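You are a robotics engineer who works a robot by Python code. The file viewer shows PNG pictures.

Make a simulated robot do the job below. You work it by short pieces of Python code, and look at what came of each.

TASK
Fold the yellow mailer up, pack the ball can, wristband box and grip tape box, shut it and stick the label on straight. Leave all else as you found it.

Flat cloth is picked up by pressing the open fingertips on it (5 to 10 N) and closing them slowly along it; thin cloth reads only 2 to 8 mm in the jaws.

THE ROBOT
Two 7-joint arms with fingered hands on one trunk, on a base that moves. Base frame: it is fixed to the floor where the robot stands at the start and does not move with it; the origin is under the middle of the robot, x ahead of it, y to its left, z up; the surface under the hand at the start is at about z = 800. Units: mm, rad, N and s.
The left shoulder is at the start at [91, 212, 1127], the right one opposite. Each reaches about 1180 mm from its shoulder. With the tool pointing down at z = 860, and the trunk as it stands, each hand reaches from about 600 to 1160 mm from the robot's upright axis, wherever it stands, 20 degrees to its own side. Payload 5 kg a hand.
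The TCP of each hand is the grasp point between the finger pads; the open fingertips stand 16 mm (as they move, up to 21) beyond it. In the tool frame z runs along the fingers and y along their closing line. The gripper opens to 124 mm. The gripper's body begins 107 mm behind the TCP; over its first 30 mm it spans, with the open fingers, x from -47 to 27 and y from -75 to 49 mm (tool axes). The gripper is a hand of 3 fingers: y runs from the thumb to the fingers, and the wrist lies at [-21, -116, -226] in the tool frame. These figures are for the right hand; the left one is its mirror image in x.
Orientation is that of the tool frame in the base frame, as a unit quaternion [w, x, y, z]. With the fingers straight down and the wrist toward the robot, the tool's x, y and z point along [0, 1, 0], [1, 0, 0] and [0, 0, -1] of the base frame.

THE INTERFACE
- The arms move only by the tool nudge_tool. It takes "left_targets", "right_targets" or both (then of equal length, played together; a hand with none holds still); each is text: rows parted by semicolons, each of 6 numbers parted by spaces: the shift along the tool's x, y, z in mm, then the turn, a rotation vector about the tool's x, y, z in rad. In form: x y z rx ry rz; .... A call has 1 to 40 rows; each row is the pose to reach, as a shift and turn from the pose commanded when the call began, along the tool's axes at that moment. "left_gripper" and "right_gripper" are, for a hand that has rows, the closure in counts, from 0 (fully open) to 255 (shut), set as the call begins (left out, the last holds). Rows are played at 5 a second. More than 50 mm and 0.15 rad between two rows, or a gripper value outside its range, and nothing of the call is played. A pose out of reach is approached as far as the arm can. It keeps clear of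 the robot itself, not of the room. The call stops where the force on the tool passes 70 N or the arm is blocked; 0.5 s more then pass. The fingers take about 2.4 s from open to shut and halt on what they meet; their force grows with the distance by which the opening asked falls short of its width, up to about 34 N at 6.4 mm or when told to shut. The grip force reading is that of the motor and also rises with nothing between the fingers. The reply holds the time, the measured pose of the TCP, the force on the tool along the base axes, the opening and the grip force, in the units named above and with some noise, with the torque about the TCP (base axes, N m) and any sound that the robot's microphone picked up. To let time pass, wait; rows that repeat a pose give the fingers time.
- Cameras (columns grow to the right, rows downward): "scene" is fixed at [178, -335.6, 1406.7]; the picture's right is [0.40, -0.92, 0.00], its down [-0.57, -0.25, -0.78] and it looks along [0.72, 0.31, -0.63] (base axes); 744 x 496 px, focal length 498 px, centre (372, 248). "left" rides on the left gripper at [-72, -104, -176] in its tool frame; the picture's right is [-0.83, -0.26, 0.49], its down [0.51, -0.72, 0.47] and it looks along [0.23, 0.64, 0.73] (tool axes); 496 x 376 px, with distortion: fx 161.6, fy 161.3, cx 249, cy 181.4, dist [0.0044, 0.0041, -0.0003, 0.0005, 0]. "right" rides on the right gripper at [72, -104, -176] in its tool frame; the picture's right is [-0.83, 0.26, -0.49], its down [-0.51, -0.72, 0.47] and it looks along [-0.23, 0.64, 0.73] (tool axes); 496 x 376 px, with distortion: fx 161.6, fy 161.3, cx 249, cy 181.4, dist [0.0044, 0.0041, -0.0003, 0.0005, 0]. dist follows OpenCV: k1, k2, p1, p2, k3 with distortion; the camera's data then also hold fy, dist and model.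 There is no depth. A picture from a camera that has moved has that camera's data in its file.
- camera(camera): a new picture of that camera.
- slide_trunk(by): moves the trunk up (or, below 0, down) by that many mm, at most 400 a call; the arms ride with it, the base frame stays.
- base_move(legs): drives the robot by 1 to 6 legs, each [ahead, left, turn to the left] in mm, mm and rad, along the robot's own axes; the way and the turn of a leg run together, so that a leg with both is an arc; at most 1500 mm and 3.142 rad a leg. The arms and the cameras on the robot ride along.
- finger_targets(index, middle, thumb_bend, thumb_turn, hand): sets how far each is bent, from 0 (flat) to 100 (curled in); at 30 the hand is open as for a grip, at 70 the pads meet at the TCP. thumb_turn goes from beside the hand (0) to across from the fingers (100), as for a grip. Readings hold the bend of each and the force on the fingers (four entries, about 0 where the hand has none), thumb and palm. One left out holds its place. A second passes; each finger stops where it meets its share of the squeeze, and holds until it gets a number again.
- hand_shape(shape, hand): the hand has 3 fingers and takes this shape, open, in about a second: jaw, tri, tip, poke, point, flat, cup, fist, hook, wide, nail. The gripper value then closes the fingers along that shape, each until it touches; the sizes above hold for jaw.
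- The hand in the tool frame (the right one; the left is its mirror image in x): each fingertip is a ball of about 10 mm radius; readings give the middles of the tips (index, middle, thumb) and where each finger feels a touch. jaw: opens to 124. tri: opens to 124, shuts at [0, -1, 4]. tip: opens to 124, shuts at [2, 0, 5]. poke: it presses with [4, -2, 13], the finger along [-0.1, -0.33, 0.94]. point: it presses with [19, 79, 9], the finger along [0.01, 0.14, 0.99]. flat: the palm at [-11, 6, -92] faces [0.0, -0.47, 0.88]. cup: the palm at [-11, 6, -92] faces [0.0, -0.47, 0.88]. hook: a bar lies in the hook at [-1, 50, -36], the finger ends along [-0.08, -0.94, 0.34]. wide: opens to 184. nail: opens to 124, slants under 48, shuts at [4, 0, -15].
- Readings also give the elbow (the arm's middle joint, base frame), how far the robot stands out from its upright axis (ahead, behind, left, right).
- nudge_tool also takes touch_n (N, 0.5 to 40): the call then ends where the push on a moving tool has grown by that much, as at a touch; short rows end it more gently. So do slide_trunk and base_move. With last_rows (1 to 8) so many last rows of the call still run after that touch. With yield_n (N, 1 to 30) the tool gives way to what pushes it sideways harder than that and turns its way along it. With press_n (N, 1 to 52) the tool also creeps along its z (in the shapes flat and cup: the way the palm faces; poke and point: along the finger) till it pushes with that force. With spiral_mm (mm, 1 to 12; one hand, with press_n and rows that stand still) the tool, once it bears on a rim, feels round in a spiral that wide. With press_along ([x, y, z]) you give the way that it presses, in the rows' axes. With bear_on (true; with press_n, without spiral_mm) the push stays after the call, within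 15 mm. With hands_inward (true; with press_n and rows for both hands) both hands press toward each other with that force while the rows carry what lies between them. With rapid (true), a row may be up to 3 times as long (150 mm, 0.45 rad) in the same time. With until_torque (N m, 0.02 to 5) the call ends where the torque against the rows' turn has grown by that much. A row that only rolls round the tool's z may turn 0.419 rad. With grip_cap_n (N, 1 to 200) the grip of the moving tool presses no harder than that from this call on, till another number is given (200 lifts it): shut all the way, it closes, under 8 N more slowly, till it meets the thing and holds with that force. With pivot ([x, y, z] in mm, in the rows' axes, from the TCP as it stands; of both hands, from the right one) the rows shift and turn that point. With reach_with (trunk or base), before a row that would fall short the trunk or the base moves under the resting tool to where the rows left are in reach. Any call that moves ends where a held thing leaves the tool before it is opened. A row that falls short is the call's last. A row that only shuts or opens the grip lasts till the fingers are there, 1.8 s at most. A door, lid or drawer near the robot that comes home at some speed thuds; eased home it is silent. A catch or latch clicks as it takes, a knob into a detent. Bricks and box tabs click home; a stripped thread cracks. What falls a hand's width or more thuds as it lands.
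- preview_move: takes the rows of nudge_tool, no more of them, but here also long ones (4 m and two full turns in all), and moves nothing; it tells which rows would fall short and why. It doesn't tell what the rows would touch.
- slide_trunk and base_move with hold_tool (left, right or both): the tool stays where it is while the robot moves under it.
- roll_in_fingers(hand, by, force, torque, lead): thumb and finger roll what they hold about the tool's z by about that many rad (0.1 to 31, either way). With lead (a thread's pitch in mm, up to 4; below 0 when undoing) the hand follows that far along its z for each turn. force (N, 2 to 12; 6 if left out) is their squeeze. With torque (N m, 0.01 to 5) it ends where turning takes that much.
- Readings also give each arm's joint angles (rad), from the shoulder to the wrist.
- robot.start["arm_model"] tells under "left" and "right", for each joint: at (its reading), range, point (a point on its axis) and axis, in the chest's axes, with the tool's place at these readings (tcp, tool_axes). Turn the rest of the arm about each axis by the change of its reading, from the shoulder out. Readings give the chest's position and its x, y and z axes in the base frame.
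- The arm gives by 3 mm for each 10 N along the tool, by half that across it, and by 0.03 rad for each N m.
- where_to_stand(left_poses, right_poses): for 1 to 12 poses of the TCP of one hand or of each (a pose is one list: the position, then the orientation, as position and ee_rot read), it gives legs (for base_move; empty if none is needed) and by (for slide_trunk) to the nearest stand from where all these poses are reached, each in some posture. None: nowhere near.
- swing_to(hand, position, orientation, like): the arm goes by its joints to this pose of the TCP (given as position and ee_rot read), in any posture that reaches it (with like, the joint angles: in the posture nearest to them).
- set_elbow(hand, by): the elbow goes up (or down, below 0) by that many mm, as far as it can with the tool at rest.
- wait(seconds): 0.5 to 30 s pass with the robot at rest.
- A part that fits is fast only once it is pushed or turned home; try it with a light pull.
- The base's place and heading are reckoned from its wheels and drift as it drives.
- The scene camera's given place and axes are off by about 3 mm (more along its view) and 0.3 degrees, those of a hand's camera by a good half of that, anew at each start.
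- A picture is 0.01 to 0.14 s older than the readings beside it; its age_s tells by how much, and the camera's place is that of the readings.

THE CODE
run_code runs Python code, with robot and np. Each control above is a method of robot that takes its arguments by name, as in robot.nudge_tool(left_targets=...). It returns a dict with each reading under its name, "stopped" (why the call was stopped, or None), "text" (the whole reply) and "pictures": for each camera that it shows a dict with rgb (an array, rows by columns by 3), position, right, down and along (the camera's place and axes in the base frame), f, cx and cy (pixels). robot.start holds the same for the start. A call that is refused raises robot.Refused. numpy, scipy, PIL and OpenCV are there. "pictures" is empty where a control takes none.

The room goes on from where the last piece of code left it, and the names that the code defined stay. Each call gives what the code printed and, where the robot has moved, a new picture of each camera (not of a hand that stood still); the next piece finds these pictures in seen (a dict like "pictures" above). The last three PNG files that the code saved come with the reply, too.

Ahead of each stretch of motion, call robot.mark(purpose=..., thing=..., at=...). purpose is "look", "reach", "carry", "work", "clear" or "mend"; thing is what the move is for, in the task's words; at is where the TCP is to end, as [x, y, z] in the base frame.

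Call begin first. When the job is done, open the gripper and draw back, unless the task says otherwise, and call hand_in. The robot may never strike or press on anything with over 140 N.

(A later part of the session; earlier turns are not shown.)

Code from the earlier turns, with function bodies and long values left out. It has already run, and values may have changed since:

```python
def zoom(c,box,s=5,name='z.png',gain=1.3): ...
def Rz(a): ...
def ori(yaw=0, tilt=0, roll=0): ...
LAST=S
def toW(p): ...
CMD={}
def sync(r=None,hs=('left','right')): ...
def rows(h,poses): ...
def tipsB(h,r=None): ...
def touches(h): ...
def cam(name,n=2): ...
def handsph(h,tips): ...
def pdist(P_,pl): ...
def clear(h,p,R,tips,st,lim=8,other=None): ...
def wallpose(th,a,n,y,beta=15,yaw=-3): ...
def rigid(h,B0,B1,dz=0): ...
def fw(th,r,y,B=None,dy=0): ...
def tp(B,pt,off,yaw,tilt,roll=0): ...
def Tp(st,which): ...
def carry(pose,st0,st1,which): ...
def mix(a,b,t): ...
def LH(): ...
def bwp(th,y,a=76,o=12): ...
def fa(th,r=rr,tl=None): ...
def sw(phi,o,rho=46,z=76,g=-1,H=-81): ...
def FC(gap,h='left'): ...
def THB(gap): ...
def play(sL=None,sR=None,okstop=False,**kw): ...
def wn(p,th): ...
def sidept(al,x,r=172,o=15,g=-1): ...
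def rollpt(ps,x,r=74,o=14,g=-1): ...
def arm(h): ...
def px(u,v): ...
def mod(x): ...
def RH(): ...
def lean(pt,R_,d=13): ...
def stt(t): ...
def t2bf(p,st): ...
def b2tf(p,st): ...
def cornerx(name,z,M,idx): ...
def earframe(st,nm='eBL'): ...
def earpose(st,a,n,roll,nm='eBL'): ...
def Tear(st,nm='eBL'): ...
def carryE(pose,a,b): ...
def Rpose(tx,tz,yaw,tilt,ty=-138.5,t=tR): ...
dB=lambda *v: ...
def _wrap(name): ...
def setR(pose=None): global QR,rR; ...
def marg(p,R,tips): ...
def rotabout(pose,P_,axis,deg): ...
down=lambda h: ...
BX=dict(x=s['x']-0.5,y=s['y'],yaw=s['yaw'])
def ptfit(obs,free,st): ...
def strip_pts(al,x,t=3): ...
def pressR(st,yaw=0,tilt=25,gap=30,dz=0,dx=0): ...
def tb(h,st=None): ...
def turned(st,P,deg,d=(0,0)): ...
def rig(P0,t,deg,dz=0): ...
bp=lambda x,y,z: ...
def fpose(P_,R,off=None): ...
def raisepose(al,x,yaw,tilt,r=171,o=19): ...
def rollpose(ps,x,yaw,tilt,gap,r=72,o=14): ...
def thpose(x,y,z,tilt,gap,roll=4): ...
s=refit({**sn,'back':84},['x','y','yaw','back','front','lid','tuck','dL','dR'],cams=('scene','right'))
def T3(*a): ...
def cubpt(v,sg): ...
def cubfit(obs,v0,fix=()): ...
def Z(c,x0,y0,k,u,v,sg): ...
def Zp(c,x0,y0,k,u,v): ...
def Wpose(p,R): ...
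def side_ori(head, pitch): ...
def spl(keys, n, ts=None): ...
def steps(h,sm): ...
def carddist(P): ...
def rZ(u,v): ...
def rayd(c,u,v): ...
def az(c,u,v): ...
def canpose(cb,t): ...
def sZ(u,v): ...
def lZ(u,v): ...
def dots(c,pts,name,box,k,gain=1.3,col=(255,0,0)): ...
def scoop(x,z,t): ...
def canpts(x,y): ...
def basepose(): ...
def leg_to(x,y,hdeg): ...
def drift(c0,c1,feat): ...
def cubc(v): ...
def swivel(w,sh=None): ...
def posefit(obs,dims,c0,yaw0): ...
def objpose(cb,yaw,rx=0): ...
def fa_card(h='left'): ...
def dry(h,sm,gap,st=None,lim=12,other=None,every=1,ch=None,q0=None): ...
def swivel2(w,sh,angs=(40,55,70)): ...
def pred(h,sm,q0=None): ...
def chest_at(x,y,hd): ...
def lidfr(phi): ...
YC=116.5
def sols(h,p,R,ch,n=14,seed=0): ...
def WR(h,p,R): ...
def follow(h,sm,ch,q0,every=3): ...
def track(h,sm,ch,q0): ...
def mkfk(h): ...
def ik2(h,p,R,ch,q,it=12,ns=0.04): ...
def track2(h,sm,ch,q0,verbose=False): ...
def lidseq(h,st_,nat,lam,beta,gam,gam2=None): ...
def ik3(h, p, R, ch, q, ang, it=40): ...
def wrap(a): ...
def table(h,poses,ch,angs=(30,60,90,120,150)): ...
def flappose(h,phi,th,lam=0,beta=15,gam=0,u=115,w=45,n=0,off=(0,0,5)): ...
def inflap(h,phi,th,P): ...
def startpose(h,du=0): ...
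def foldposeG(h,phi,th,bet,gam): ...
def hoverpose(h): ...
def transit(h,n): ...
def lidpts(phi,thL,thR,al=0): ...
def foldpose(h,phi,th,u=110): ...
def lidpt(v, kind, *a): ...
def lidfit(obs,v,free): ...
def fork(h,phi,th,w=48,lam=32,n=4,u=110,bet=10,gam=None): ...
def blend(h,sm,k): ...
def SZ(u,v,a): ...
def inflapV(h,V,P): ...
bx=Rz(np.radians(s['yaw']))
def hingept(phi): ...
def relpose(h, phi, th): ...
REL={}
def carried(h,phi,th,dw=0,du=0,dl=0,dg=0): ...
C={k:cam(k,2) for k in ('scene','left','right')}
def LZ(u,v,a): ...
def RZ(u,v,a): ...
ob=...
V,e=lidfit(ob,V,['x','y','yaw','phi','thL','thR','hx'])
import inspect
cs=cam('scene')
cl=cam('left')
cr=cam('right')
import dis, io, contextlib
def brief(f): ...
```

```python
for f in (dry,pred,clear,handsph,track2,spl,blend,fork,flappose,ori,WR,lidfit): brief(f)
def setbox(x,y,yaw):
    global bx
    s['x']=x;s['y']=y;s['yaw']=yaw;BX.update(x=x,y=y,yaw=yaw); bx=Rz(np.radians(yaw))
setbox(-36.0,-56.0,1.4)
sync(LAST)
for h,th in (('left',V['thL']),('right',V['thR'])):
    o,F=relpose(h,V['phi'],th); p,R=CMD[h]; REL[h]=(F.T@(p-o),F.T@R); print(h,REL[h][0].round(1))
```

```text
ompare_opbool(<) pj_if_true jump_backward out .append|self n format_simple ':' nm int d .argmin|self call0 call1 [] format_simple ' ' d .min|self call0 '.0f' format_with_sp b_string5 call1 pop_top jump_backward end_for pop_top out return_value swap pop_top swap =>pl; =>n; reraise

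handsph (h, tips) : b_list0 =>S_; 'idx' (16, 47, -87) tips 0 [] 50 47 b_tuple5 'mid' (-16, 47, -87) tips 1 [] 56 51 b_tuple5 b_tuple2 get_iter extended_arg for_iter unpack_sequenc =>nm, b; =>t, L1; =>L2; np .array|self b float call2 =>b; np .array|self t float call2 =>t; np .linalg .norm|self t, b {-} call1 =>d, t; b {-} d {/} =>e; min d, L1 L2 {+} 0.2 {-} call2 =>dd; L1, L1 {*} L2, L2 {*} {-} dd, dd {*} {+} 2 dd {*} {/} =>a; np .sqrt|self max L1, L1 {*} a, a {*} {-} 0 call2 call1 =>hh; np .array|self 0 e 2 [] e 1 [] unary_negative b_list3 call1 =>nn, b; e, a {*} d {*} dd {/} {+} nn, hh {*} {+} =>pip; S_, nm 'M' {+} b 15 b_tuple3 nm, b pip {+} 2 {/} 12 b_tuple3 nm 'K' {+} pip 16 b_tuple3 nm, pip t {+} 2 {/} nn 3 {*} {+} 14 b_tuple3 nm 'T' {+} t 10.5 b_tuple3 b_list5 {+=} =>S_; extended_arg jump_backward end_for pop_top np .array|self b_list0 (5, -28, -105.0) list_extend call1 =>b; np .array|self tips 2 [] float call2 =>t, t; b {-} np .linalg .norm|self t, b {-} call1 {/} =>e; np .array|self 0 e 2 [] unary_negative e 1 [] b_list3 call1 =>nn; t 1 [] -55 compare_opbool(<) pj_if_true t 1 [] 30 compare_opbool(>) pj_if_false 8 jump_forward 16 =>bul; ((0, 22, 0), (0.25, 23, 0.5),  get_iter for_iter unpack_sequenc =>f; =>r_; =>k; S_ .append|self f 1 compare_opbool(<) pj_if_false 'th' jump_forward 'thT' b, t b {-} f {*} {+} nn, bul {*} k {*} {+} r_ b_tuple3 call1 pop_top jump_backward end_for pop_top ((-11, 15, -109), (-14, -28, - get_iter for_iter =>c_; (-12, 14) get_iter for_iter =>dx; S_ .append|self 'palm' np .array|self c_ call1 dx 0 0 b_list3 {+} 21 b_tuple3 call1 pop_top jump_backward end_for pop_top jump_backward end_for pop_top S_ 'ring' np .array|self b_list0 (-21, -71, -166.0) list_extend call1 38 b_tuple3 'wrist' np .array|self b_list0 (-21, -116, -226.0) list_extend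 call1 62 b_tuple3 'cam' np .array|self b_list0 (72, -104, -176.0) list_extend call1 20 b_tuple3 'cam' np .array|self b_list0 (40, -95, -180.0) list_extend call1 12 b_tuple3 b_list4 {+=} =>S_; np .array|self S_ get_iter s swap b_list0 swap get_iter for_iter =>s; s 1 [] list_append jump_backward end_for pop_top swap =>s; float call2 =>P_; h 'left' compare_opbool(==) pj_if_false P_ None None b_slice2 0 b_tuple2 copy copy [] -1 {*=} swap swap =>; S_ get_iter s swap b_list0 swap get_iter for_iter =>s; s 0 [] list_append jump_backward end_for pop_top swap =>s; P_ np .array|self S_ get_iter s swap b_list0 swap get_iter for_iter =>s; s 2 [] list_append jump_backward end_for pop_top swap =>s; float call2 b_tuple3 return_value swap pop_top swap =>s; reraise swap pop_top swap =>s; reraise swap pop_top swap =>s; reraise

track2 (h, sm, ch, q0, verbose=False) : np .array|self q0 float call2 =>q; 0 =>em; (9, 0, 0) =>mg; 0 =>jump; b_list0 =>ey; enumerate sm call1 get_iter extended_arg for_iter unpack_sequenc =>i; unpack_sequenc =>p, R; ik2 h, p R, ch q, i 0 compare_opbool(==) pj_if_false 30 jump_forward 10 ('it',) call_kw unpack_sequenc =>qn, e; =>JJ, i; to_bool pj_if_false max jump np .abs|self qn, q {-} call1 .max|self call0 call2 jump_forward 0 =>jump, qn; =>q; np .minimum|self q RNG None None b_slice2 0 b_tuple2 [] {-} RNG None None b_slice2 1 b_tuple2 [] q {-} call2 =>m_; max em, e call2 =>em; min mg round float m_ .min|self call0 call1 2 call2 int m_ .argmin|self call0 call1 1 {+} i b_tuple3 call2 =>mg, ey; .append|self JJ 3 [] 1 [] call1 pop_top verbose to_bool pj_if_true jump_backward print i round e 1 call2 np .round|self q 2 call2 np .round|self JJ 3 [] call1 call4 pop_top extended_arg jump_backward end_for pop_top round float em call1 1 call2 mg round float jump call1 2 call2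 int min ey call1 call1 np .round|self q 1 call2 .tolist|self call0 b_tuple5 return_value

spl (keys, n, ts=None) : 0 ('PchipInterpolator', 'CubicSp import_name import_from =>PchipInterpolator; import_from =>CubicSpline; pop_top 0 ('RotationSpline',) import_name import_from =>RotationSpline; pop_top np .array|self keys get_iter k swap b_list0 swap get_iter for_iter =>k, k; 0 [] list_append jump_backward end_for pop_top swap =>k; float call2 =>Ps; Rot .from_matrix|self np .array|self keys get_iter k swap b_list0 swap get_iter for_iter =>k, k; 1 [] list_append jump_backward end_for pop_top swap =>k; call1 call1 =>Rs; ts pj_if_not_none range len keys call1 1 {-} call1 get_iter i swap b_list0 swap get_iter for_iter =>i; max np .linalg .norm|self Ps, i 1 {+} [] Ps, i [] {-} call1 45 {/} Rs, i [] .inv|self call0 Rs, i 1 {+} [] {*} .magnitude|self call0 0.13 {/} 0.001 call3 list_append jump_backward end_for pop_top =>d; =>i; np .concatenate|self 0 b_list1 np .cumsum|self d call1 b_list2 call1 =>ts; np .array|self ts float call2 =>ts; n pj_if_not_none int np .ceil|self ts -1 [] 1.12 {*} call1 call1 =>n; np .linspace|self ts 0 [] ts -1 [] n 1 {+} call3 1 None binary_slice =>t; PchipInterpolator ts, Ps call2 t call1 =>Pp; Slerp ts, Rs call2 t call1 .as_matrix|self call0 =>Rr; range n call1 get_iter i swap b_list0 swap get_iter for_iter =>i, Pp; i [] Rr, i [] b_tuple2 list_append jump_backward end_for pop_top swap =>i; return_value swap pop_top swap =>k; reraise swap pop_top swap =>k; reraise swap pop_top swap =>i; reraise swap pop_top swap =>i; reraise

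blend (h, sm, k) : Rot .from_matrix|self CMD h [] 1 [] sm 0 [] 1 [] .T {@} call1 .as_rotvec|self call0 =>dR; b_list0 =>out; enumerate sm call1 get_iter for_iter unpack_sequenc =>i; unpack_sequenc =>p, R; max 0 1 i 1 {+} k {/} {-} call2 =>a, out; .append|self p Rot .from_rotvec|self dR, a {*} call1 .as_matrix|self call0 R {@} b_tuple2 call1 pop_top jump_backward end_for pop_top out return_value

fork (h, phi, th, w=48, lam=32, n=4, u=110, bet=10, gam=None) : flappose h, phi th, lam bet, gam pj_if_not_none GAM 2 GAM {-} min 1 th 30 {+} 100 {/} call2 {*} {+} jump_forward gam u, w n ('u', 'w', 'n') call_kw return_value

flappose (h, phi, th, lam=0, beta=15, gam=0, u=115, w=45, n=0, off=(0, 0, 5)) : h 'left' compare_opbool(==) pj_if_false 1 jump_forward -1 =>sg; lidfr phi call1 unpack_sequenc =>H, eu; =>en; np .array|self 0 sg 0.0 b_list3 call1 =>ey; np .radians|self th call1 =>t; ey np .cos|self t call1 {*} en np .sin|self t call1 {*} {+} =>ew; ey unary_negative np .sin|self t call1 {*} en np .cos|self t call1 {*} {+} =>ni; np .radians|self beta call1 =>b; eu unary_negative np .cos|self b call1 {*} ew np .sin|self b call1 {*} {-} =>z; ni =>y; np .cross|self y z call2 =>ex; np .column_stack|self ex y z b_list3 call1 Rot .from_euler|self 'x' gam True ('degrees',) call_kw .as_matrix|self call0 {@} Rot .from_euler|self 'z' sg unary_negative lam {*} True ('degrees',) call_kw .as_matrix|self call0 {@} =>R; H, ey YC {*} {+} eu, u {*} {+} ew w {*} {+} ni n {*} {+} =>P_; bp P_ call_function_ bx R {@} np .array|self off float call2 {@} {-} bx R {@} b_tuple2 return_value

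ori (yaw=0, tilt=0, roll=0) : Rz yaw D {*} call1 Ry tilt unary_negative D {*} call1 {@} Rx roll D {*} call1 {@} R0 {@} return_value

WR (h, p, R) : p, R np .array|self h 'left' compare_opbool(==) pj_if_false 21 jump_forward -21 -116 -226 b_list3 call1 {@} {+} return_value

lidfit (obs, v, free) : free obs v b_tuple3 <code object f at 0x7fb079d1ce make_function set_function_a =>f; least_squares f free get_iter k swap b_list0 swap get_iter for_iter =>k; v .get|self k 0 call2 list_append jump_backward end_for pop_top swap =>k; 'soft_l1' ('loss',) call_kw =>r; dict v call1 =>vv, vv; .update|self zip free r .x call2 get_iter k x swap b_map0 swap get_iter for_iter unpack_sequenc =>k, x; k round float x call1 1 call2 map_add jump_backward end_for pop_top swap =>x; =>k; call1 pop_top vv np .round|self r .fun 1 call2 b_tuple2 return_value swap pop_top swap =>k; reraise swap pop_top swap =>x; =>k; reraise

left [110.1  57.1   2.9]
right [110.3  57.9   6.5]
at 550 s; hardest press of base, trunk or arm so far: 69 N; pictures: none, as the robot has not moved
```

```python
def lower(h,phi1,th0,th1,n,dg=0,dl=0,phi0=-7.7):
    out=[]
    for i in range(1,n+1):
        t=i/n; e=t*t*(3-2*t)*0.5+0.5*t
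        out.append(carried(h,phi0+(phi1-phi0)*e,th0+(th1-th0)*e,dg=dg*e,dl=dl*e))
    return out
for h,th0 in (('left',102.7),('right',99.4)):
    for dg in (-10,0,10):
        sm=lower(h,46,th0,97.5,12,dg=dg)
        print(h,dg,steps(h,sm),sm[-1][0].round(0),WR(h,*sm[-1]).round(0),pred(h,sm))
sL=lower('left',46,102.7,97.5,12);sR=lower('right',46,99.4,97.5,12)
print(robot.preview_move(left_targets=rows('left',sL),right_targets=rows('right',sR))['text'])
```

```text
[  1.  46. 215.] [ 2.35  0.22 -2.05  1.92  0.94 -0.89  1.3 ] [-152.  515.  626.] 393
[ -7.  46. 212.] [ 2.33  0.23 -2.04  1.97  0.81 -0.94  1.38] [-150.  518.  618.] 396
[-16.  47. 208.] [ 2.31  0.23 -2.05  2.03  0.67 -1.01  1.46] [-147.  520.  607.] 400
[-26.  47. 202.] [ 2.28  0.23 -2.06  2.08  0.52 -1.1   1.52] [-143.  518.  593.] 401
[-35.  47. 195.] [ 2.24  0.21 -2.08  2.13  0.37 -1.19  1.58] [-139.  514.  577.] 402
[-45.  47. 187.] [ 2.21  0.2  -2.12  2.16  0.22 -1.29  1.62] [-134.  506.  560.] 399
[-53.  48. 178.] [ 2.17  0.17 -2.16  2.18  0.08 -1.39  1.64] [-130.  495.  542.] 395
[-60.  48. 168.] [ 2.14  0.14 -2.22  2.19 -0.05 -1.48  1.66] [-126.  483.  525.] 390
[-66.  48. 159.] [ 2.11  0.12 -2.27  2.18 -0.16 -1.56  1.67] [-124.  470.  509.] 384
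[-70.  49. 150.] [ 2.08  0.09 -2.32  2.17 -0.26 -1.63  1.67] [-123.  458.  494.] 378
[-73.  49. 143.] [ 2.06  0.06 -2.36  2.15 -0.33 -1.68  1.67] [-122.  447.  482.] 372
[-75.  49. 137.] [ 2.04  0.05 -2.39  2.13 -0.39 -1.72  1.66] [-122.  439.  473.] 368
left -10 (np.float64(12.4), 0.102) [-75.  49. 137.] [-300.  162.  176.] None
[  1.  46. 215.] [ 2.35  0.21 -2.05  1.91  0.95 -0.89  1.29] [-153.  513.  628.] 394
[ -7.  46. 212.] [ 2.34  0.21 -2.05  1.96  0.84 -0.94  1.36] [-151.  513.  623.] 399
[-16.  47. 208.] [ 2.33  0.21 -2.06  2.01  0.71 -1.01  1.43] [-148.  510.  616.] 405
[-26.  47. 202.] [ 2.31  0.19 -2.07  2.06  0.59 -1.1   1.5 ] [-145.  504.  607.] 409
[-35.  47. 195.] [ 2.28  0.17 -2.09  2.11  0.46 -1.2   1.55] [-140.  494.  596.] 412
[-45.  47. 187.] [ 2.26  0.14 -2.13  2.14  0.34 -1.3   1.59] [-136.  480.  584.] 413
[-53.  48. 178.] [ 2.23  0.11 -2.17  2.16  0.23 -1.41  1.62] [-132.  463.  570.] 412
[-60.  48. 168.] [ 2.2   0.06 -2.22  2.17  0.13 -1.51  1.64] [-129.  445.  556.] 411
[-66.  48. 159.] [ 2.18  0.02 -2.27  2.17  0.05 -1.61  1.65] [-127.  426.  541.] 406
[-70.  49. 150.] [ 2.15 -0.02 -2.32  2.16 -0.02 -1.69  1.66] [-126.  408.  528.] 402
[-73.  49. 143.] [ 2.13 -0.05 -2.36  2.14 -0.08 -1.75  1.66] [-126.  394.  516.] 399
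[-75.  49. 137.] [ 2.11 -0.07 -2.39  2.12 -0.12 -1.8   1.66] [-126.  383.  506.] 397
left 0 (np.float64(12.4), 0.098) [-75.  49. 137.] [-311.  128.  194.] None
[  1.  46. 215.] [ 2.36  0.21 -2.05  1.91  0.96 -0.89  1.28] [-153.  511.  630.] 395
[ -7.  46. 212.] [ 2.35  0.2  -2.06  1.95  0.87 -0.94  1.34] [-152.  507.  627.] 402
[-16.  47. 208.] [ 2.34  0.19 -2.06  2.    0.76 -1.01  1.41] [-149.  500.  624.] 410
[-26.  47. 202.] [ 2.33  0.16 -2.08  2.04  0.65 -1.1   1.47] [-147.  489.  619.] 416
[-35.  47. 195.] [ 2.32  0.13 -2.11  2.08  0.55 -1.2   1.52] [-143.  474.  613.] 423
[-45.  47. 187.] [ 2.3   0.09 -2.14  2.11  0.46 -1.31  1.56] [-140.  454.  605.] 427
[-53.  48. 178.] [ 2.29  0.04 -2.18  2.13  0.37 -1.42  1.59] [-137.  432.  595.] 430
[-60.  48. 168.] [ 2.26 -0.01 -2.22  2.14  0.3  -1.53  1.62] [-135.  407.  583.] 433
[-66.  48. 159.] [ 2.24 -0.07 -2.27  2.13  0.25 -1.63  1.64] [-135.  383.  570.] 432
[-70.  49. 150.] [ 2.21 -0.11 -2.31  2.12  0.2  -1.72  1.65] [-135.  362.  556.] 432
[-73.  49. 143.] [ 2.19 -0.15 -2.35  2.11  0.17 -1.79  1.65] [-137.  344.  544.] 432
[-75.  49. 137.] [ 2.17 -0.18 -2.38  2.09  0.15 -1.84  1.65] [-138.  331.  534.] 432
left 10 (np.float64(12.4), 0.096) [-75.  49. 137.] [-316.   91.  207.] None
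[   5. -156.  216.] [ 0.76  0.77  0.07  2.03 -2.1   1.53  2.82] [-451. -318.  166.] 697
[  -3. -156.  212.] [ 0.69  0.76  0.13  2.07 -2.11  1.47  2.79] [-473. -314.  152.] 707
[ -12. -156.  208.] [ 0.6   0.73  0.2   2.12 -2.12  1.4   2.75] [-500. -306.  135.] 718
[ -21. -157.  202.] [ 0.51  0.68  0.28  2.16 -2.12  1.32  2.68] [-530. -293.  116.] 729
[ -31. -157.  195.] [ 0.43  0.63  0.34  2.19 -2.11  1.22  2.6 ] [-562. -274.   96.] 739
[ -40. -158.  187.] [ 0.35  0.57  0.4   2.22 -2.08  1.12  2.49] [-595. -252.   78.] 747
[ -49. -158.  178.] [ 0.28  0.51  0.44  2.22 -2.02  1.02  2.36] [-626. -228.   64.] 753
[ -56. -158.  168.] [ 0.22  0.45  0.48  2.22 -1.93  0.92  2.2 ] [-652. -205.   53.] 756
[ -61. -159.  159.] [ 0.18  0.39  0.5   2.2  -1.82  0.86  2.03] [-671. -181.   44.] 757
[ -65. -159.  150.] [ 0.16  0.34  0.51  2.17 -1.7   0.82  1.86] [-682. -158.   36.] 757
[ -68. -159.  143.] [ 0.16  0.29  0.53  2.14 -1.59  0.82  1.7 ] [-687. -136.   29.] 757
[ -70. -159.  137.] [ 0.16  0.25  0.55  2.12 -1.51  0.84  1.59] [-688. -119.   23.] 756
right -10 (np.float64(12.4), 0.101) [ -70. -159.  137.] [-298. -268.  170.] None
[   5. -156.  216.] [ 0.76  0.77  0.07  2.03 -2.11  1.54  2.82] [-450. -319.  167.] 695
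[  -3. -156.  212.] [ 0.69  0.76  0.12  2.07 -2.12  1.48  2.79] [-471. -316.  155.] 703
[ -12. -156.  208.] [ 0.61  0.74  0.18  2.13 -2.14  1.41  2.76] [-497. -310.  140.] 712
[ -21. -157.  202.] [ 0.52  0.71  0.25  2.17 -2.16  1.33  2.7 ] [-527. -300.  122.] 721
[ -31. -157.  195.] [ 0.43  0.66  0.31  2.22 -2.18  1.23  2.63] [-560. -284.  103.] 729
[ -40. -158.  187.] [ 0.35  0.6   0.36  2.25 -2.18  1.13  2.54] [-594. -264.   86.] 735
[ -49. -158.  178.] [ 0.27  0.54  0.4   2.27 -2.16  1.01  2.43] [-627. -243.   73.] 740
[ -56. -158.  168.] [ 0.2   0.49  0.42  2.27 -2.11  0.89  2.31] [-658. -223.   64.] 742
[ -61. -159.  159.] [ 0.14  0.46  0.44  2.26 -2.04  0.78  2.18] [-684. -207.   59.] 742
[ -65. -159.  150.] [ 0.09  0.43  0.44  2.24 -1.95  0.67  2.03] [-705. -196.   58.] 740
[ -68. -159.  143.] [ 0.06  0.41  0.43  2.22 -1.84  0.6   1.88] [-720. -186.   57.] 739
[ -70. -159.  137.] [ 0.05  0.38  0.43  2.2  -1.73  0.56  1.74] [-728. -176.   55.] 737
right 0 (np.float64(12.4), 0.097) [ -70. -159.  137.] [-309. -233.  186.] None
[   5. -156.  216.] [ 0.77  0.78  0.06  2.03 -2.11  1.54  2.82] [-449. -319.  168.] 694
[  -3. -156.  212.] [ 0.7   0.77  0.1   2.08 -2.14  1.49  2.8 ] [-469. -318.  158.] 700
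[ -12. -156.  208.] [ 0.62  0.75  0.16  2.13 -2.17  1.42  2.76] [-495. -314.  144.] 707
[ -21. -157.  202.] [ 0.53  0.73  0.22  2.19 -2.21  1.34  2.72] [-524. -306.  129.] 713
[ -31. -157.  195.] [ 0.44  0.69  0.27  2.24 -2.25  1.25  2.66] [-557. -293.  112.] 719
[ -40. -158.  187.] [ 0.35  0.63  0.32  2.28 -2.28  1.14  2.59] [-591. -276.   95.] 723
[ -49. -158.  178.] [ 0.27  0.58  0.35  2.3  -2.3   1.03  2.51] [-625. -256.   81.] 725
[ -56. -158.  168.] [ 0.19  0.53  0.37  2.32 -2.31  0.9   2.42] [-658. -236.   72.] 725
[ -61. -159.  159.] [ 0.13  0.49  0.38  2.32 -2.31  0.77  2.33] [-686. -220.   67.] 723
[ -65. -159.  150.] [ 0.07  0.47  0.37  2.31 -2.29  0.64  2.25] [-710. -210.   67.] 720
[ -68. -159.  143.] [ 0.03  0.46  0.35  2.29 -2.27  0.52  2.19] [-728. -207.   70.] 717
[ -70. -159.  137.] [-0.    0.46  0.34  2.28 -2.24  0.42  2.14] [-740. -208.   76.] 714
right 10 (np.float64(12.4), 0.096) [ -70. -159.  137.] [-315. -197.  198.] None
every row is in reach
left fingertips at the last pose, as now bent (base frame): [[665.0, -113.0, 932.0], [680.0, -114.0, 954.0], [668.0, -93.0, 927.0]]
right fingertips at the last pose, as now bent (base frame): [[592.0, -289.0, 933.0], [600.0, -304.0, 953.0], [572.0, -309.0, 919.0]]
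at 550 s; hardest press of base, trunk or arm so far: 69 N; pictures: scene
```

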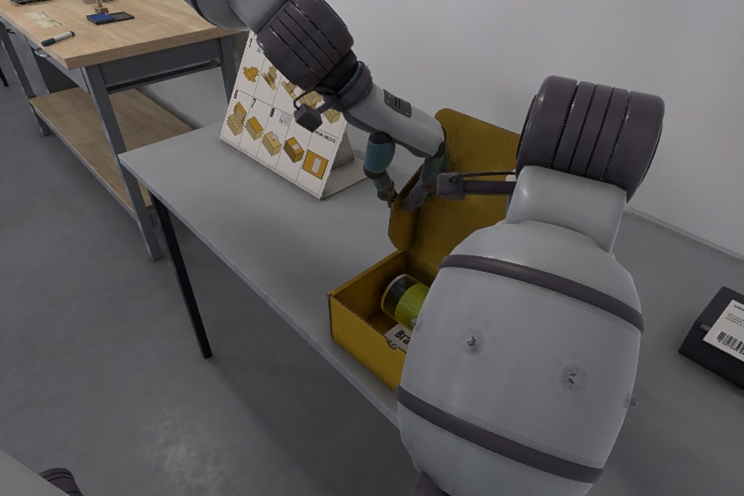

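```python
def tipsT(h,r=None):
    r=r or LAST
    t=np.array(r[h+'_fingertips'],float).copy()
    if h=='left': t[:,0]*=-1
    return t
def boxd(P,lo,hi):
    lo=np.array(lo,float);hi=np.array(hi,float)
    return np.linalg.norm(np.maximum(np.maximum(lo-P,P-hi),0),axis=-1)
WALLS={'front':((-81,-129,0),(-78,129,101)),'back':((78,-129,0),(83,129,101)),'wl':((-81,119.5,0),(81,129,101)),'wr':((-81,-129,0),(81,-119.5,101))}
def sph(h,p,R,tips):
    nm,P_,r_=handsph(h,tips); return nm,p+P_@R.T,r_
def inbox(P): return (np.atleast_2d(P)-np.array([s['x'],s['y'],0]))@bx
def platesd(Pb,phi,al,thL=93,thR=93):
    H,eu,en=lidfr(phi); d=Pb-H; u=d@eu; n=d@en; y=Pb[:,1]
    out={}
    out['lid']=boxd(np.c_[u,y,n],(0,-118,-1.5),(159,118,1.5))
    a=np.radians(al); wt=(u-159)*np.cos(a)+n*np.sin(a); nt=-(u-159)*np.sin(a)+n*np.cos(a)
    out['tuck']=boxd(np.c_[wt,y,nt],(0,-113,-1.5),(78,113,1.5))
    uu,ww=np.meshgrid(np.arange(0,154,3.),np.arange(0,90,3.)); m=(uu<=153-32*ww/89)&(uu>=70*(ww/89)**2)
    for k,sg,th in (('fL',1,thL),('fR',-1,thR)):
        t=np.radians(th); Q=np.c_[uu[m],sg*(YC+ww[m]*np.cos(t)),ww[m]*np.sin(t)]
        out[k]=np.linalg.norm(np.c_[u,y,n][:,None]-Q[None],axis=2).min(1)-1.5
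    return out
def chk(h,p,R,tips,phi,al,lim=8,thL=93,thR=93,other=None,skip=()):
    nm,P_,r_=sph(h,p,R,tips); Pb=inbox(P_)
    D_={k:boxd(Pb,*v) for k,v in WALLS.items()}
    D_.update(platesd(Pb,phi,al,thL,thR))
    D_['table']=boxd(P_,(-142,-520,-30),(567,900,0))
    if other is not None:
        nm2,P2,r2=sph(*other); D_['hand']=(np.linalg.norm(P_[:,None]-P2[None],axis=2)-r2[None]).min(1)
    o=[]
    for k,d in D_.items():
        if k in skip: continue
        d=d-r_
        if d.min()<lim: o.append('%s:%s %.0f'%(k,nm[int(d.argmin())],d.min()))
    return o
for ph in (-7.7,20,35,46,50):
    for h in ('left','right'):
        p,R=carried(h,ph,97.5 if ph>0 else V['th'+h[0].upper()])
        print(ph,h,chk(h,p,R,tipsT(h),ph,0,lim=20,thL=97.5,thR=97.5))
```

```text
-7.7 left ['lid:midK -3', 'tuck:midK -1', 'fL:thT -6']
-7.7 right ['lid:midK -5', 'tuck:midK -2', 'fR:midT -3']
20 left ['lid:midK 0', 'tuck:midK 2', 'fL:midT -5']
20 right ['lid:midK -4', 'tuck:midK -1', 'fR:midT -4']
35 left ['lid:midK 0', 'tuck:midK 2', 'fL:midT -5']
35 right ['lid:midK -4', 'tuck:midK -1', 'fR:midT -4']
46 left ['front:th 13', 'wl:th 12', 'lid:midK 0', 'tuck:midK 2', 'fL:midT -5']
46 right ['front:th 6', 'wr:th 6', 'lid:midK -4', 'tuck:midK -1', 'fR:midT -4']
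50 left ['front:th 2', 'wl:th 1', 'lid:midK 0', 'tuck:midK 2', 'fL:midT -5']
50 right ['front:th -5', 'wr:th -5', 'lid:midK -4', 'tuck:midK -1', 'fR:midT -4']
at 550 s; hardest press of base, trunk or arm so far: 69 N; pictures: none, as the robot has not moved
```

```python
sL=lower('left',45,102.7,100,13,dg=0);sR=lower('right',45,99.4,99.4,13,dg=0)
robot.mark(purpose='work',thing='lid of the yellow mailer (dust flaps into the box)',at=toW(sR[-1][0]).tolist())
r=play(sL,sR,touch_n=15)
for h in ('left','right'): print(h,r[h+'_finger forces'],r[h+'_force'],np.round(tipsB(h)).tolist())
```

```text
t=556.1 stop=None
 left: B[-75.4  45.1 140. ] F[-0.9 -0.9  2. ] gap 14.4 g 0.0 elb[-141.  492.  369.] ff[1.4, 4.0, 0.1, 0.0, 4.6, 0.0] tips[[-75, 38, 135], [-61, 45, 156], [-80, 58, 131]]
 right: B[ -70.7 -155.8  138. ] F[-1.8 -1.1  2.2] gap 13.1 g 0.9 elb[-739. -204.   74.] ff[0.0, 2.8, 0.0, 0.0, 2.5, 0.0] tips[[-67, -148, 135], [-55, -157, 154], [-79, -172, 120]]
   left_touch [[-2.7, -5.2, 1.8], [19.0, 9.6, 4.2], [-4.4, -9.9, 1.7]]
   right_touch [None, [-21.1, 10.6, 6.3], [4.9, -17.6, 2.9]]
left [1.4, 4.0, 0.1, 0.0, 4.6, 0.0] [-1.2, -0.4, 2.0] [[-75.0, 38.0, 135.0], [-61.0, 45.0, 156.0], [-80.0, 58.0, 131.0]]
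right [0.0, 2.8, 0.0, 0.0, 2.5, 0.0] [-2.1, -0.3, 2.2] [[-67.0, -148.0, 135.0], [-55.0, -157.0, 154.0], [-79.0, -172.0, 120.0]]
at 556 s; hardest press of base, trunk or arm so far: 69 N; pictures: scene, right, left
```

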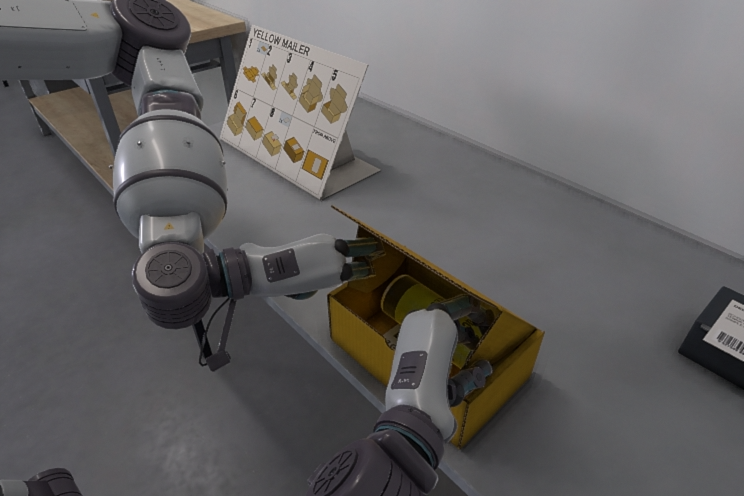

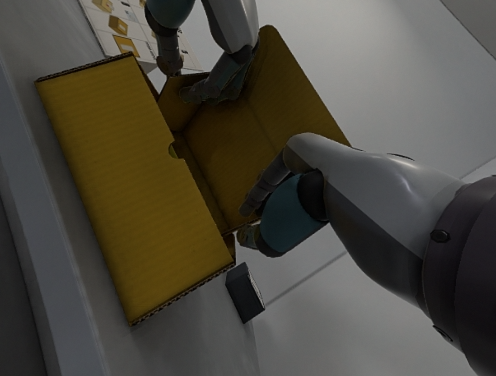

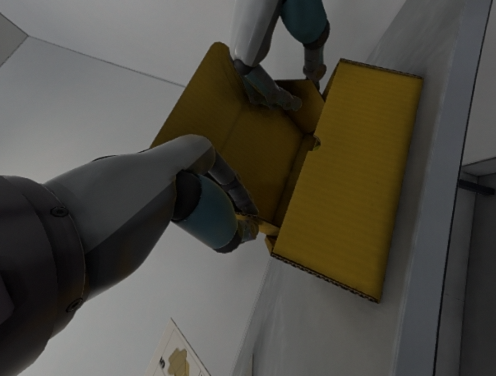

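```python
cs=cam('scene',3);cl=cam('left',3);cr=cam('right',3)
zoom(cs,(310,190,570,460),s=4,name='a.png',gain=1.7)
zoom(cl,(130,20,450,320),s=3.5,name='b.png',gain=2.2)
zoom(cr,(20,10,380,340),s=3.2,name='c.png',gain=2.2)
brief(lidfit.__code__.co_consts[1]) if False else None
c=[k for k in lidfit.__code__.co_consts if hasattr(k,'co_code')][0]
print([ (i.opname,i.argrepr) for i in dis.get_instructions(c) if i.opname.startswith(('LOAD','STORE','UNPACK'))])
brief(Zp)
```

```text
[('LOAD_GLOBAL', 'dict + NULL'), ('LOAD_DEREF', 'v'), ('STORE_FAST_LOAD_FAST', 'vv, vv'), ('LOAD_ATTR', 'update + NULL|self'), ('LOAD_GLOBAL', 'zip + NULL'), ('LOAD_DEREF', 'free'), ('LOAD_FAST', 'z'), ('LOAD_GLOBAL', 'np'), ('LOAD_ATTR', 'concatenate + NULL|self'), ('LOAD_DEREF', 'obs'), ('LOAD_FAST_AND_CLEAR', 'c'), ('LOAD_FAST_AND_CLEAR', 'u'), ('LOAD_FAST_AND_CLEAR', 'w_'), ('LOAD_FAST_AND_CLEAR', 'a'), ('UNPACK_SEQUENCE', ''), ('STORE_FAST_STORE_FAST', 'c, u'), ('STORE_FAST_STORE_FAST', 'w_, a'), ('LOAD_GLOBAL', 'np'), ('LOAD_ATTR', 'array + NULL|self'), ('LOAD_GLOBAL', 'proj + NULL'), ('LOAD_FAST', 'c'), ('LOAD_GLOBAL', 'lidpt + NULL'), ('LOAD_FAST', 'vv'), ('LOAD_FAST', 'a'), ('LOAD_ATTR', 'ravel + NULL|self'), ('LOAD_FAST_LOAD_FAST', 'u, w_'), ('STORE_FAST', 'a'), ('STORE_FAST', 'w_'), ('STORE_FAST', 'u'), ('STORE_FAST', 'c'), ('STORE_FAST', 'a'), ('STORE_FAST', 'w_'), ('STORE_FAST', 'u'), ('STORE_FAST', 'c')]
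Zp (c, x0, y0, k, u, v) : c, x0 u, k {/} {+} 0.5 {-} y0, v k {/} {+} 0.5 {-} b_tuple3 return_value
at 556 s; hardest press of base, trunk or arm so far: 69 N; pictures: a.png, b.png, c.png
```

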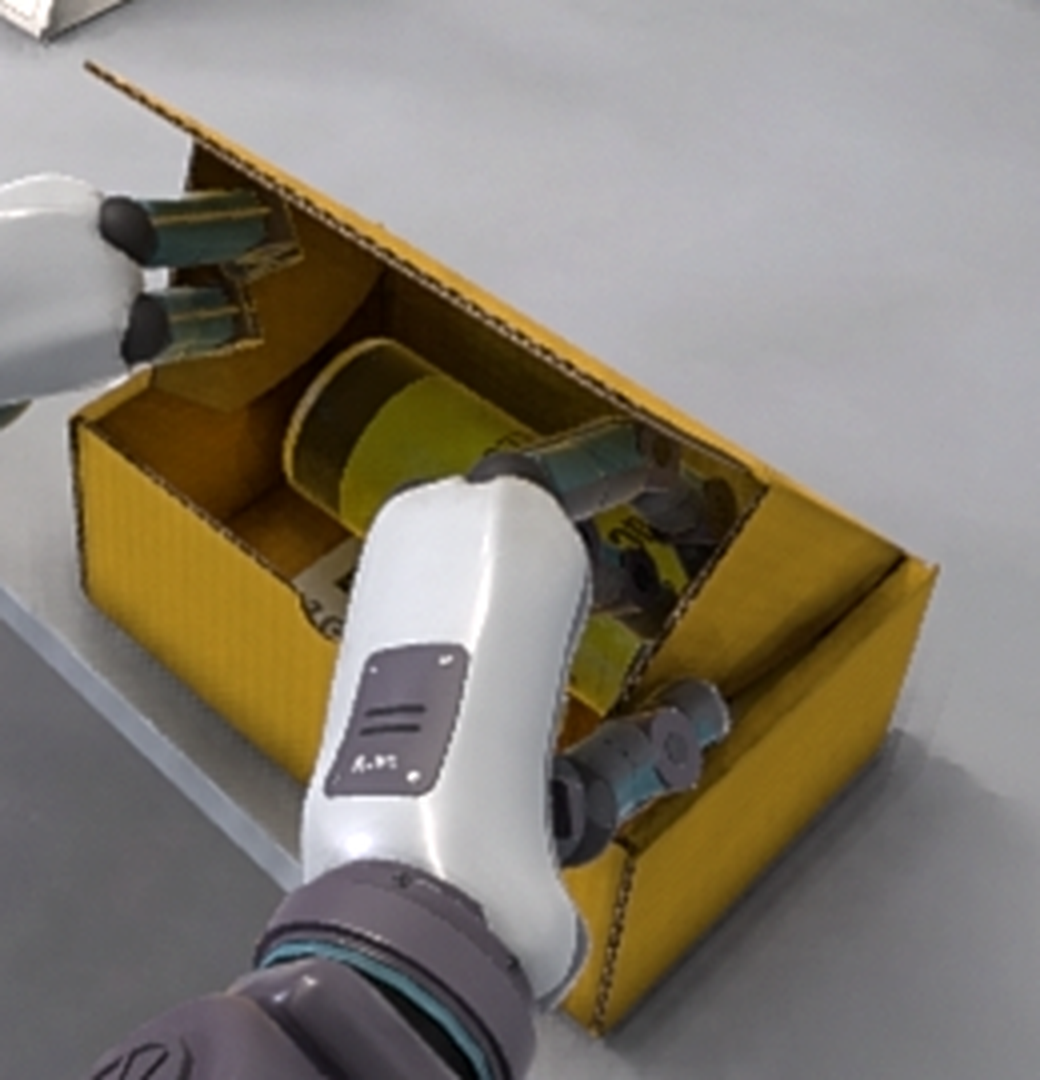

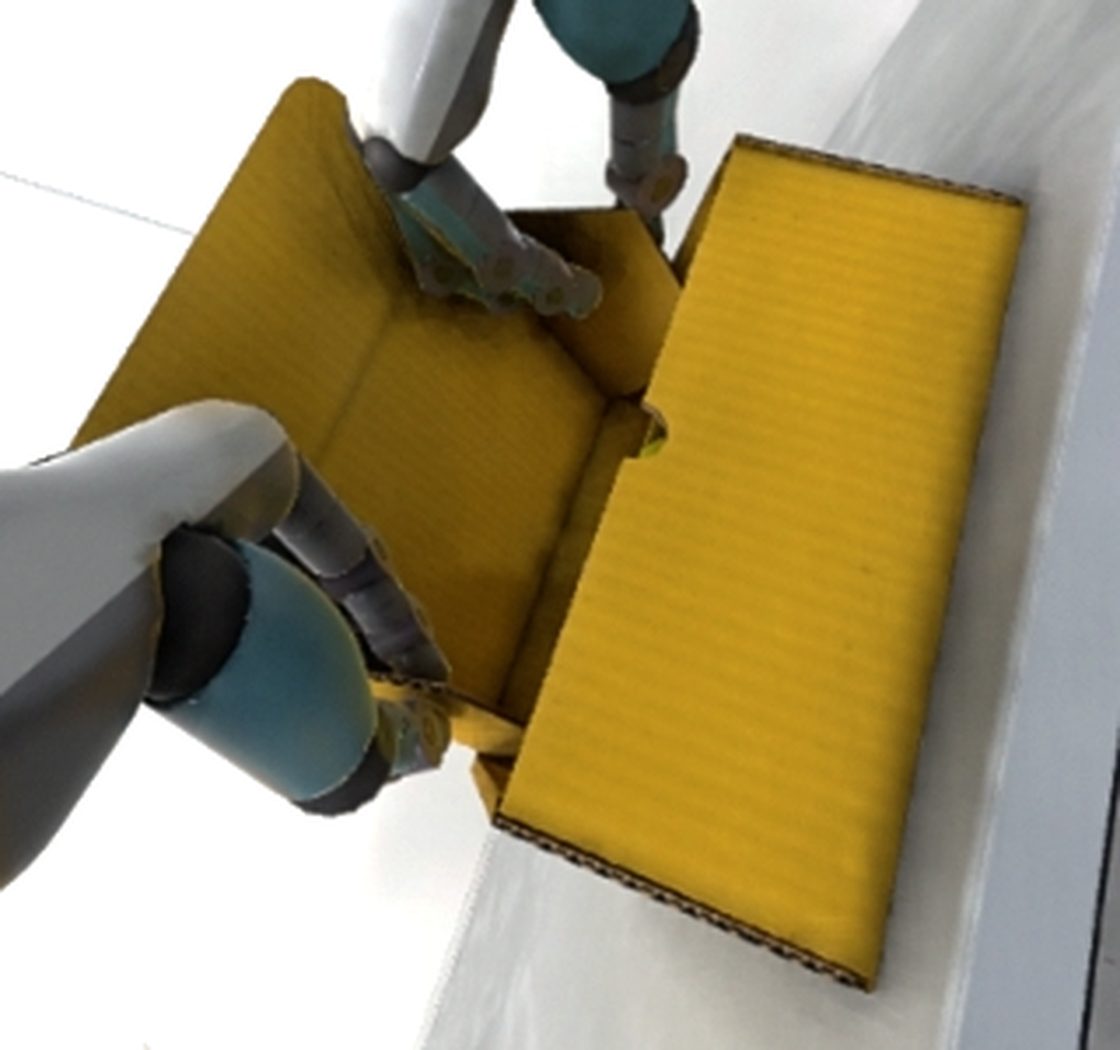

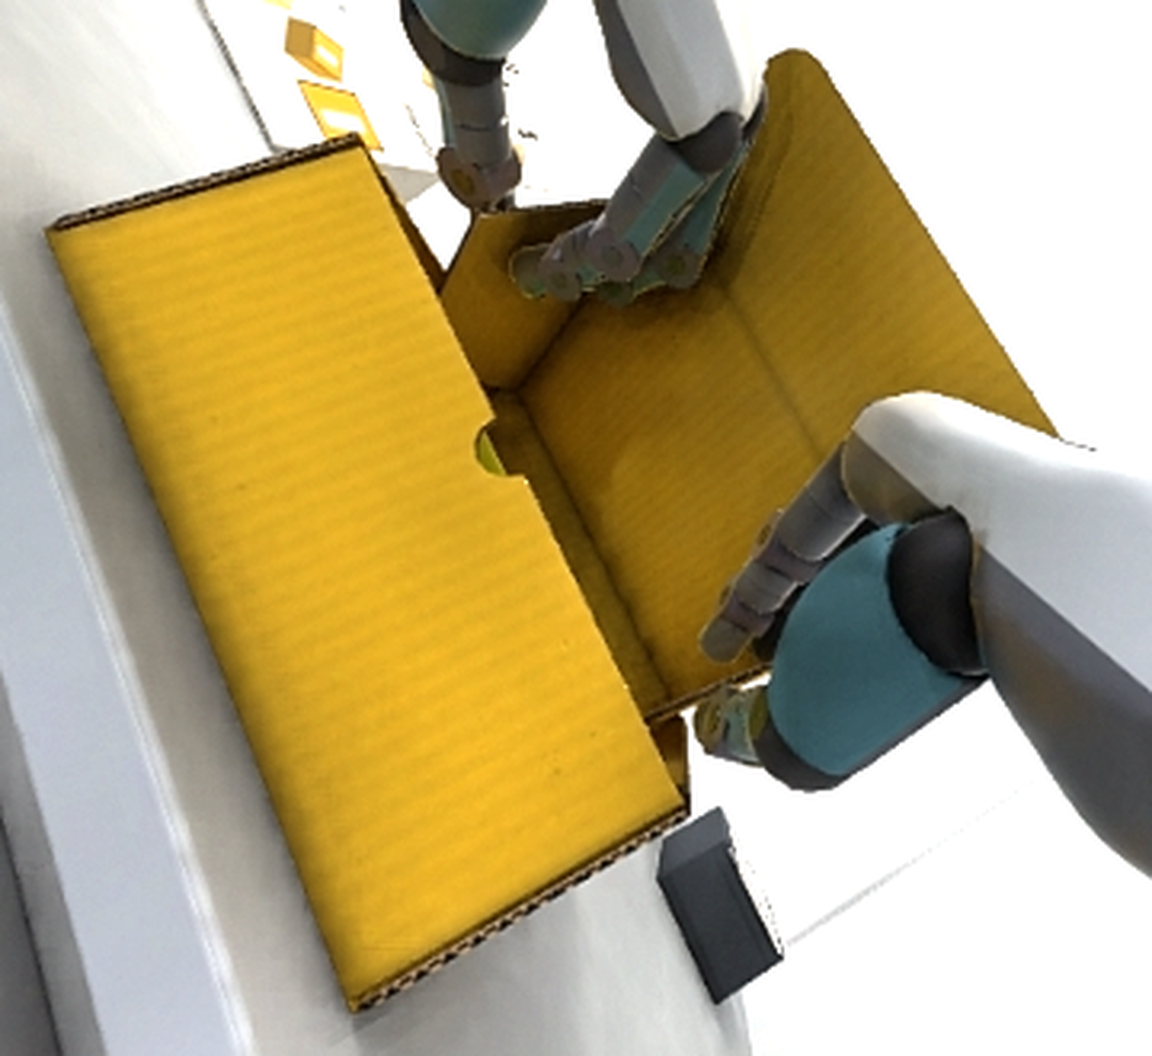

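```python
S_=lambda u,v,*a:Zp(cs,310,190,4,u,v)+(a,)
L_=lambda u,v,*a:Zp(cl,130,20,3.5,u,v)+(a,)
R_=lambda u,v,*a:Zp(cr,20,10,3.2,u,v)+(a,)
obs=[S_(75,418,'box',-81,129,101),S_(85,595,'box',-81,129,0),S_(600,1037,'box',-81,-129,0),S_(636,852,'box',-81,-129,101),S_(938,567,'box',81,-129,101),S_(888,735,'box',81,-129,0),
 S_(230,410,'L',70,89),S_(770,483,'R',153,0),S_(193,140,'L',153,0),
 L_(738,137,'box',-81,-129,101),L_(1030,195,'box',-81,-129,0),L_(495,826,'box',-81,129,101),L_(872,992,'box',-81,129,0),L_(633,208,'R',121,89),
 R_(360,134,'box',-81,129,101),R_(50,222,'box',-81,129,0),R_(688,818,'box',-81,-129,101),R_(355,1012,'box',-81,-129,0),R_(483,213,'L',121,89)]
V1,res=lidfit(obs,dict(V,phi=45,hx=0),['x','y','yaw','phi','thL','thR'])
print(V1);print(res.reshape(-1,2).tolist())
def outline(V):
    P_=[]
    for w in np.linspace(0,53,6):
        for y in (-113,113): P_.append(lidpt(V,'tuck',w,y))
    for a in np.linspace(0,np.pi/2,5):
        for sg in (-1,1): P_.append(lidpt(V,'tuck',53+25*np.sin(a),sg*(88+25*np.cos(a))))
    for y in np.linspace(-70,70,8): P_+= [lidpt(V,'tuck',78,y),lidpt(V,'tuck',0,y)]
    for k in 'LR':
        for uw in ((153,0),(137,44.5),(121,89),(70,89),(0,0)): P_.append(lidpt(V,k,*uw))
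    for x in (-81,81):
        for y in (-129,129):
            for z in (0,101): P_.append(lidpt(V,'box',x,y,z))
    return np.array(P_)
dots(cs,outline(V1),'a.png',(310,190,570,460),4,gain=1.7)
dots(cl,outline(V1),'b.png',(130,20,450,320),3.5,gain=2.2)
dots(cr,outline(V1),'c.png',(20,10,380,340),3.2,gain=2.2)
for h in ('left','right'): print(h,[inflapV(h,V1,P_) for P_ in tipsB(h)])
```

```text
{'x': -37.9, 'y': -56.4, 'yaw': 1.5, 'phi': 44.7, 'thL': 100.2, 'thR': 99.3, 'al': 0, 'hx': 0}
[[-0.6, -0.5], [0.7, 1.2], [0.0, 0.5], [0.1, 1.1], [-1.0, 0.1], [-2.9, 4.5], [-0.4, 0.1], [-0.0, -1.2], [2.1, -3.2], [0.2, -0.4], [1.6, 2.1], [1.0, -2.0], [4.7, 0.6], [2.0, 0.5], [0.5, 2.8], [-1.5, 3.9], [0.0, -4.1], [0.0, -2.4], [-2.0, 1.9]]
left [[106, 62, 11], [111, 36, 8], [106, 65, -10]]
right [[104, 60, 17], [109, 37, 10], [102, 76, -10]]
at 556 s; hardest press of base, trunk or arm so far: 69 N; pictures: a.png, b.png, c.png
```

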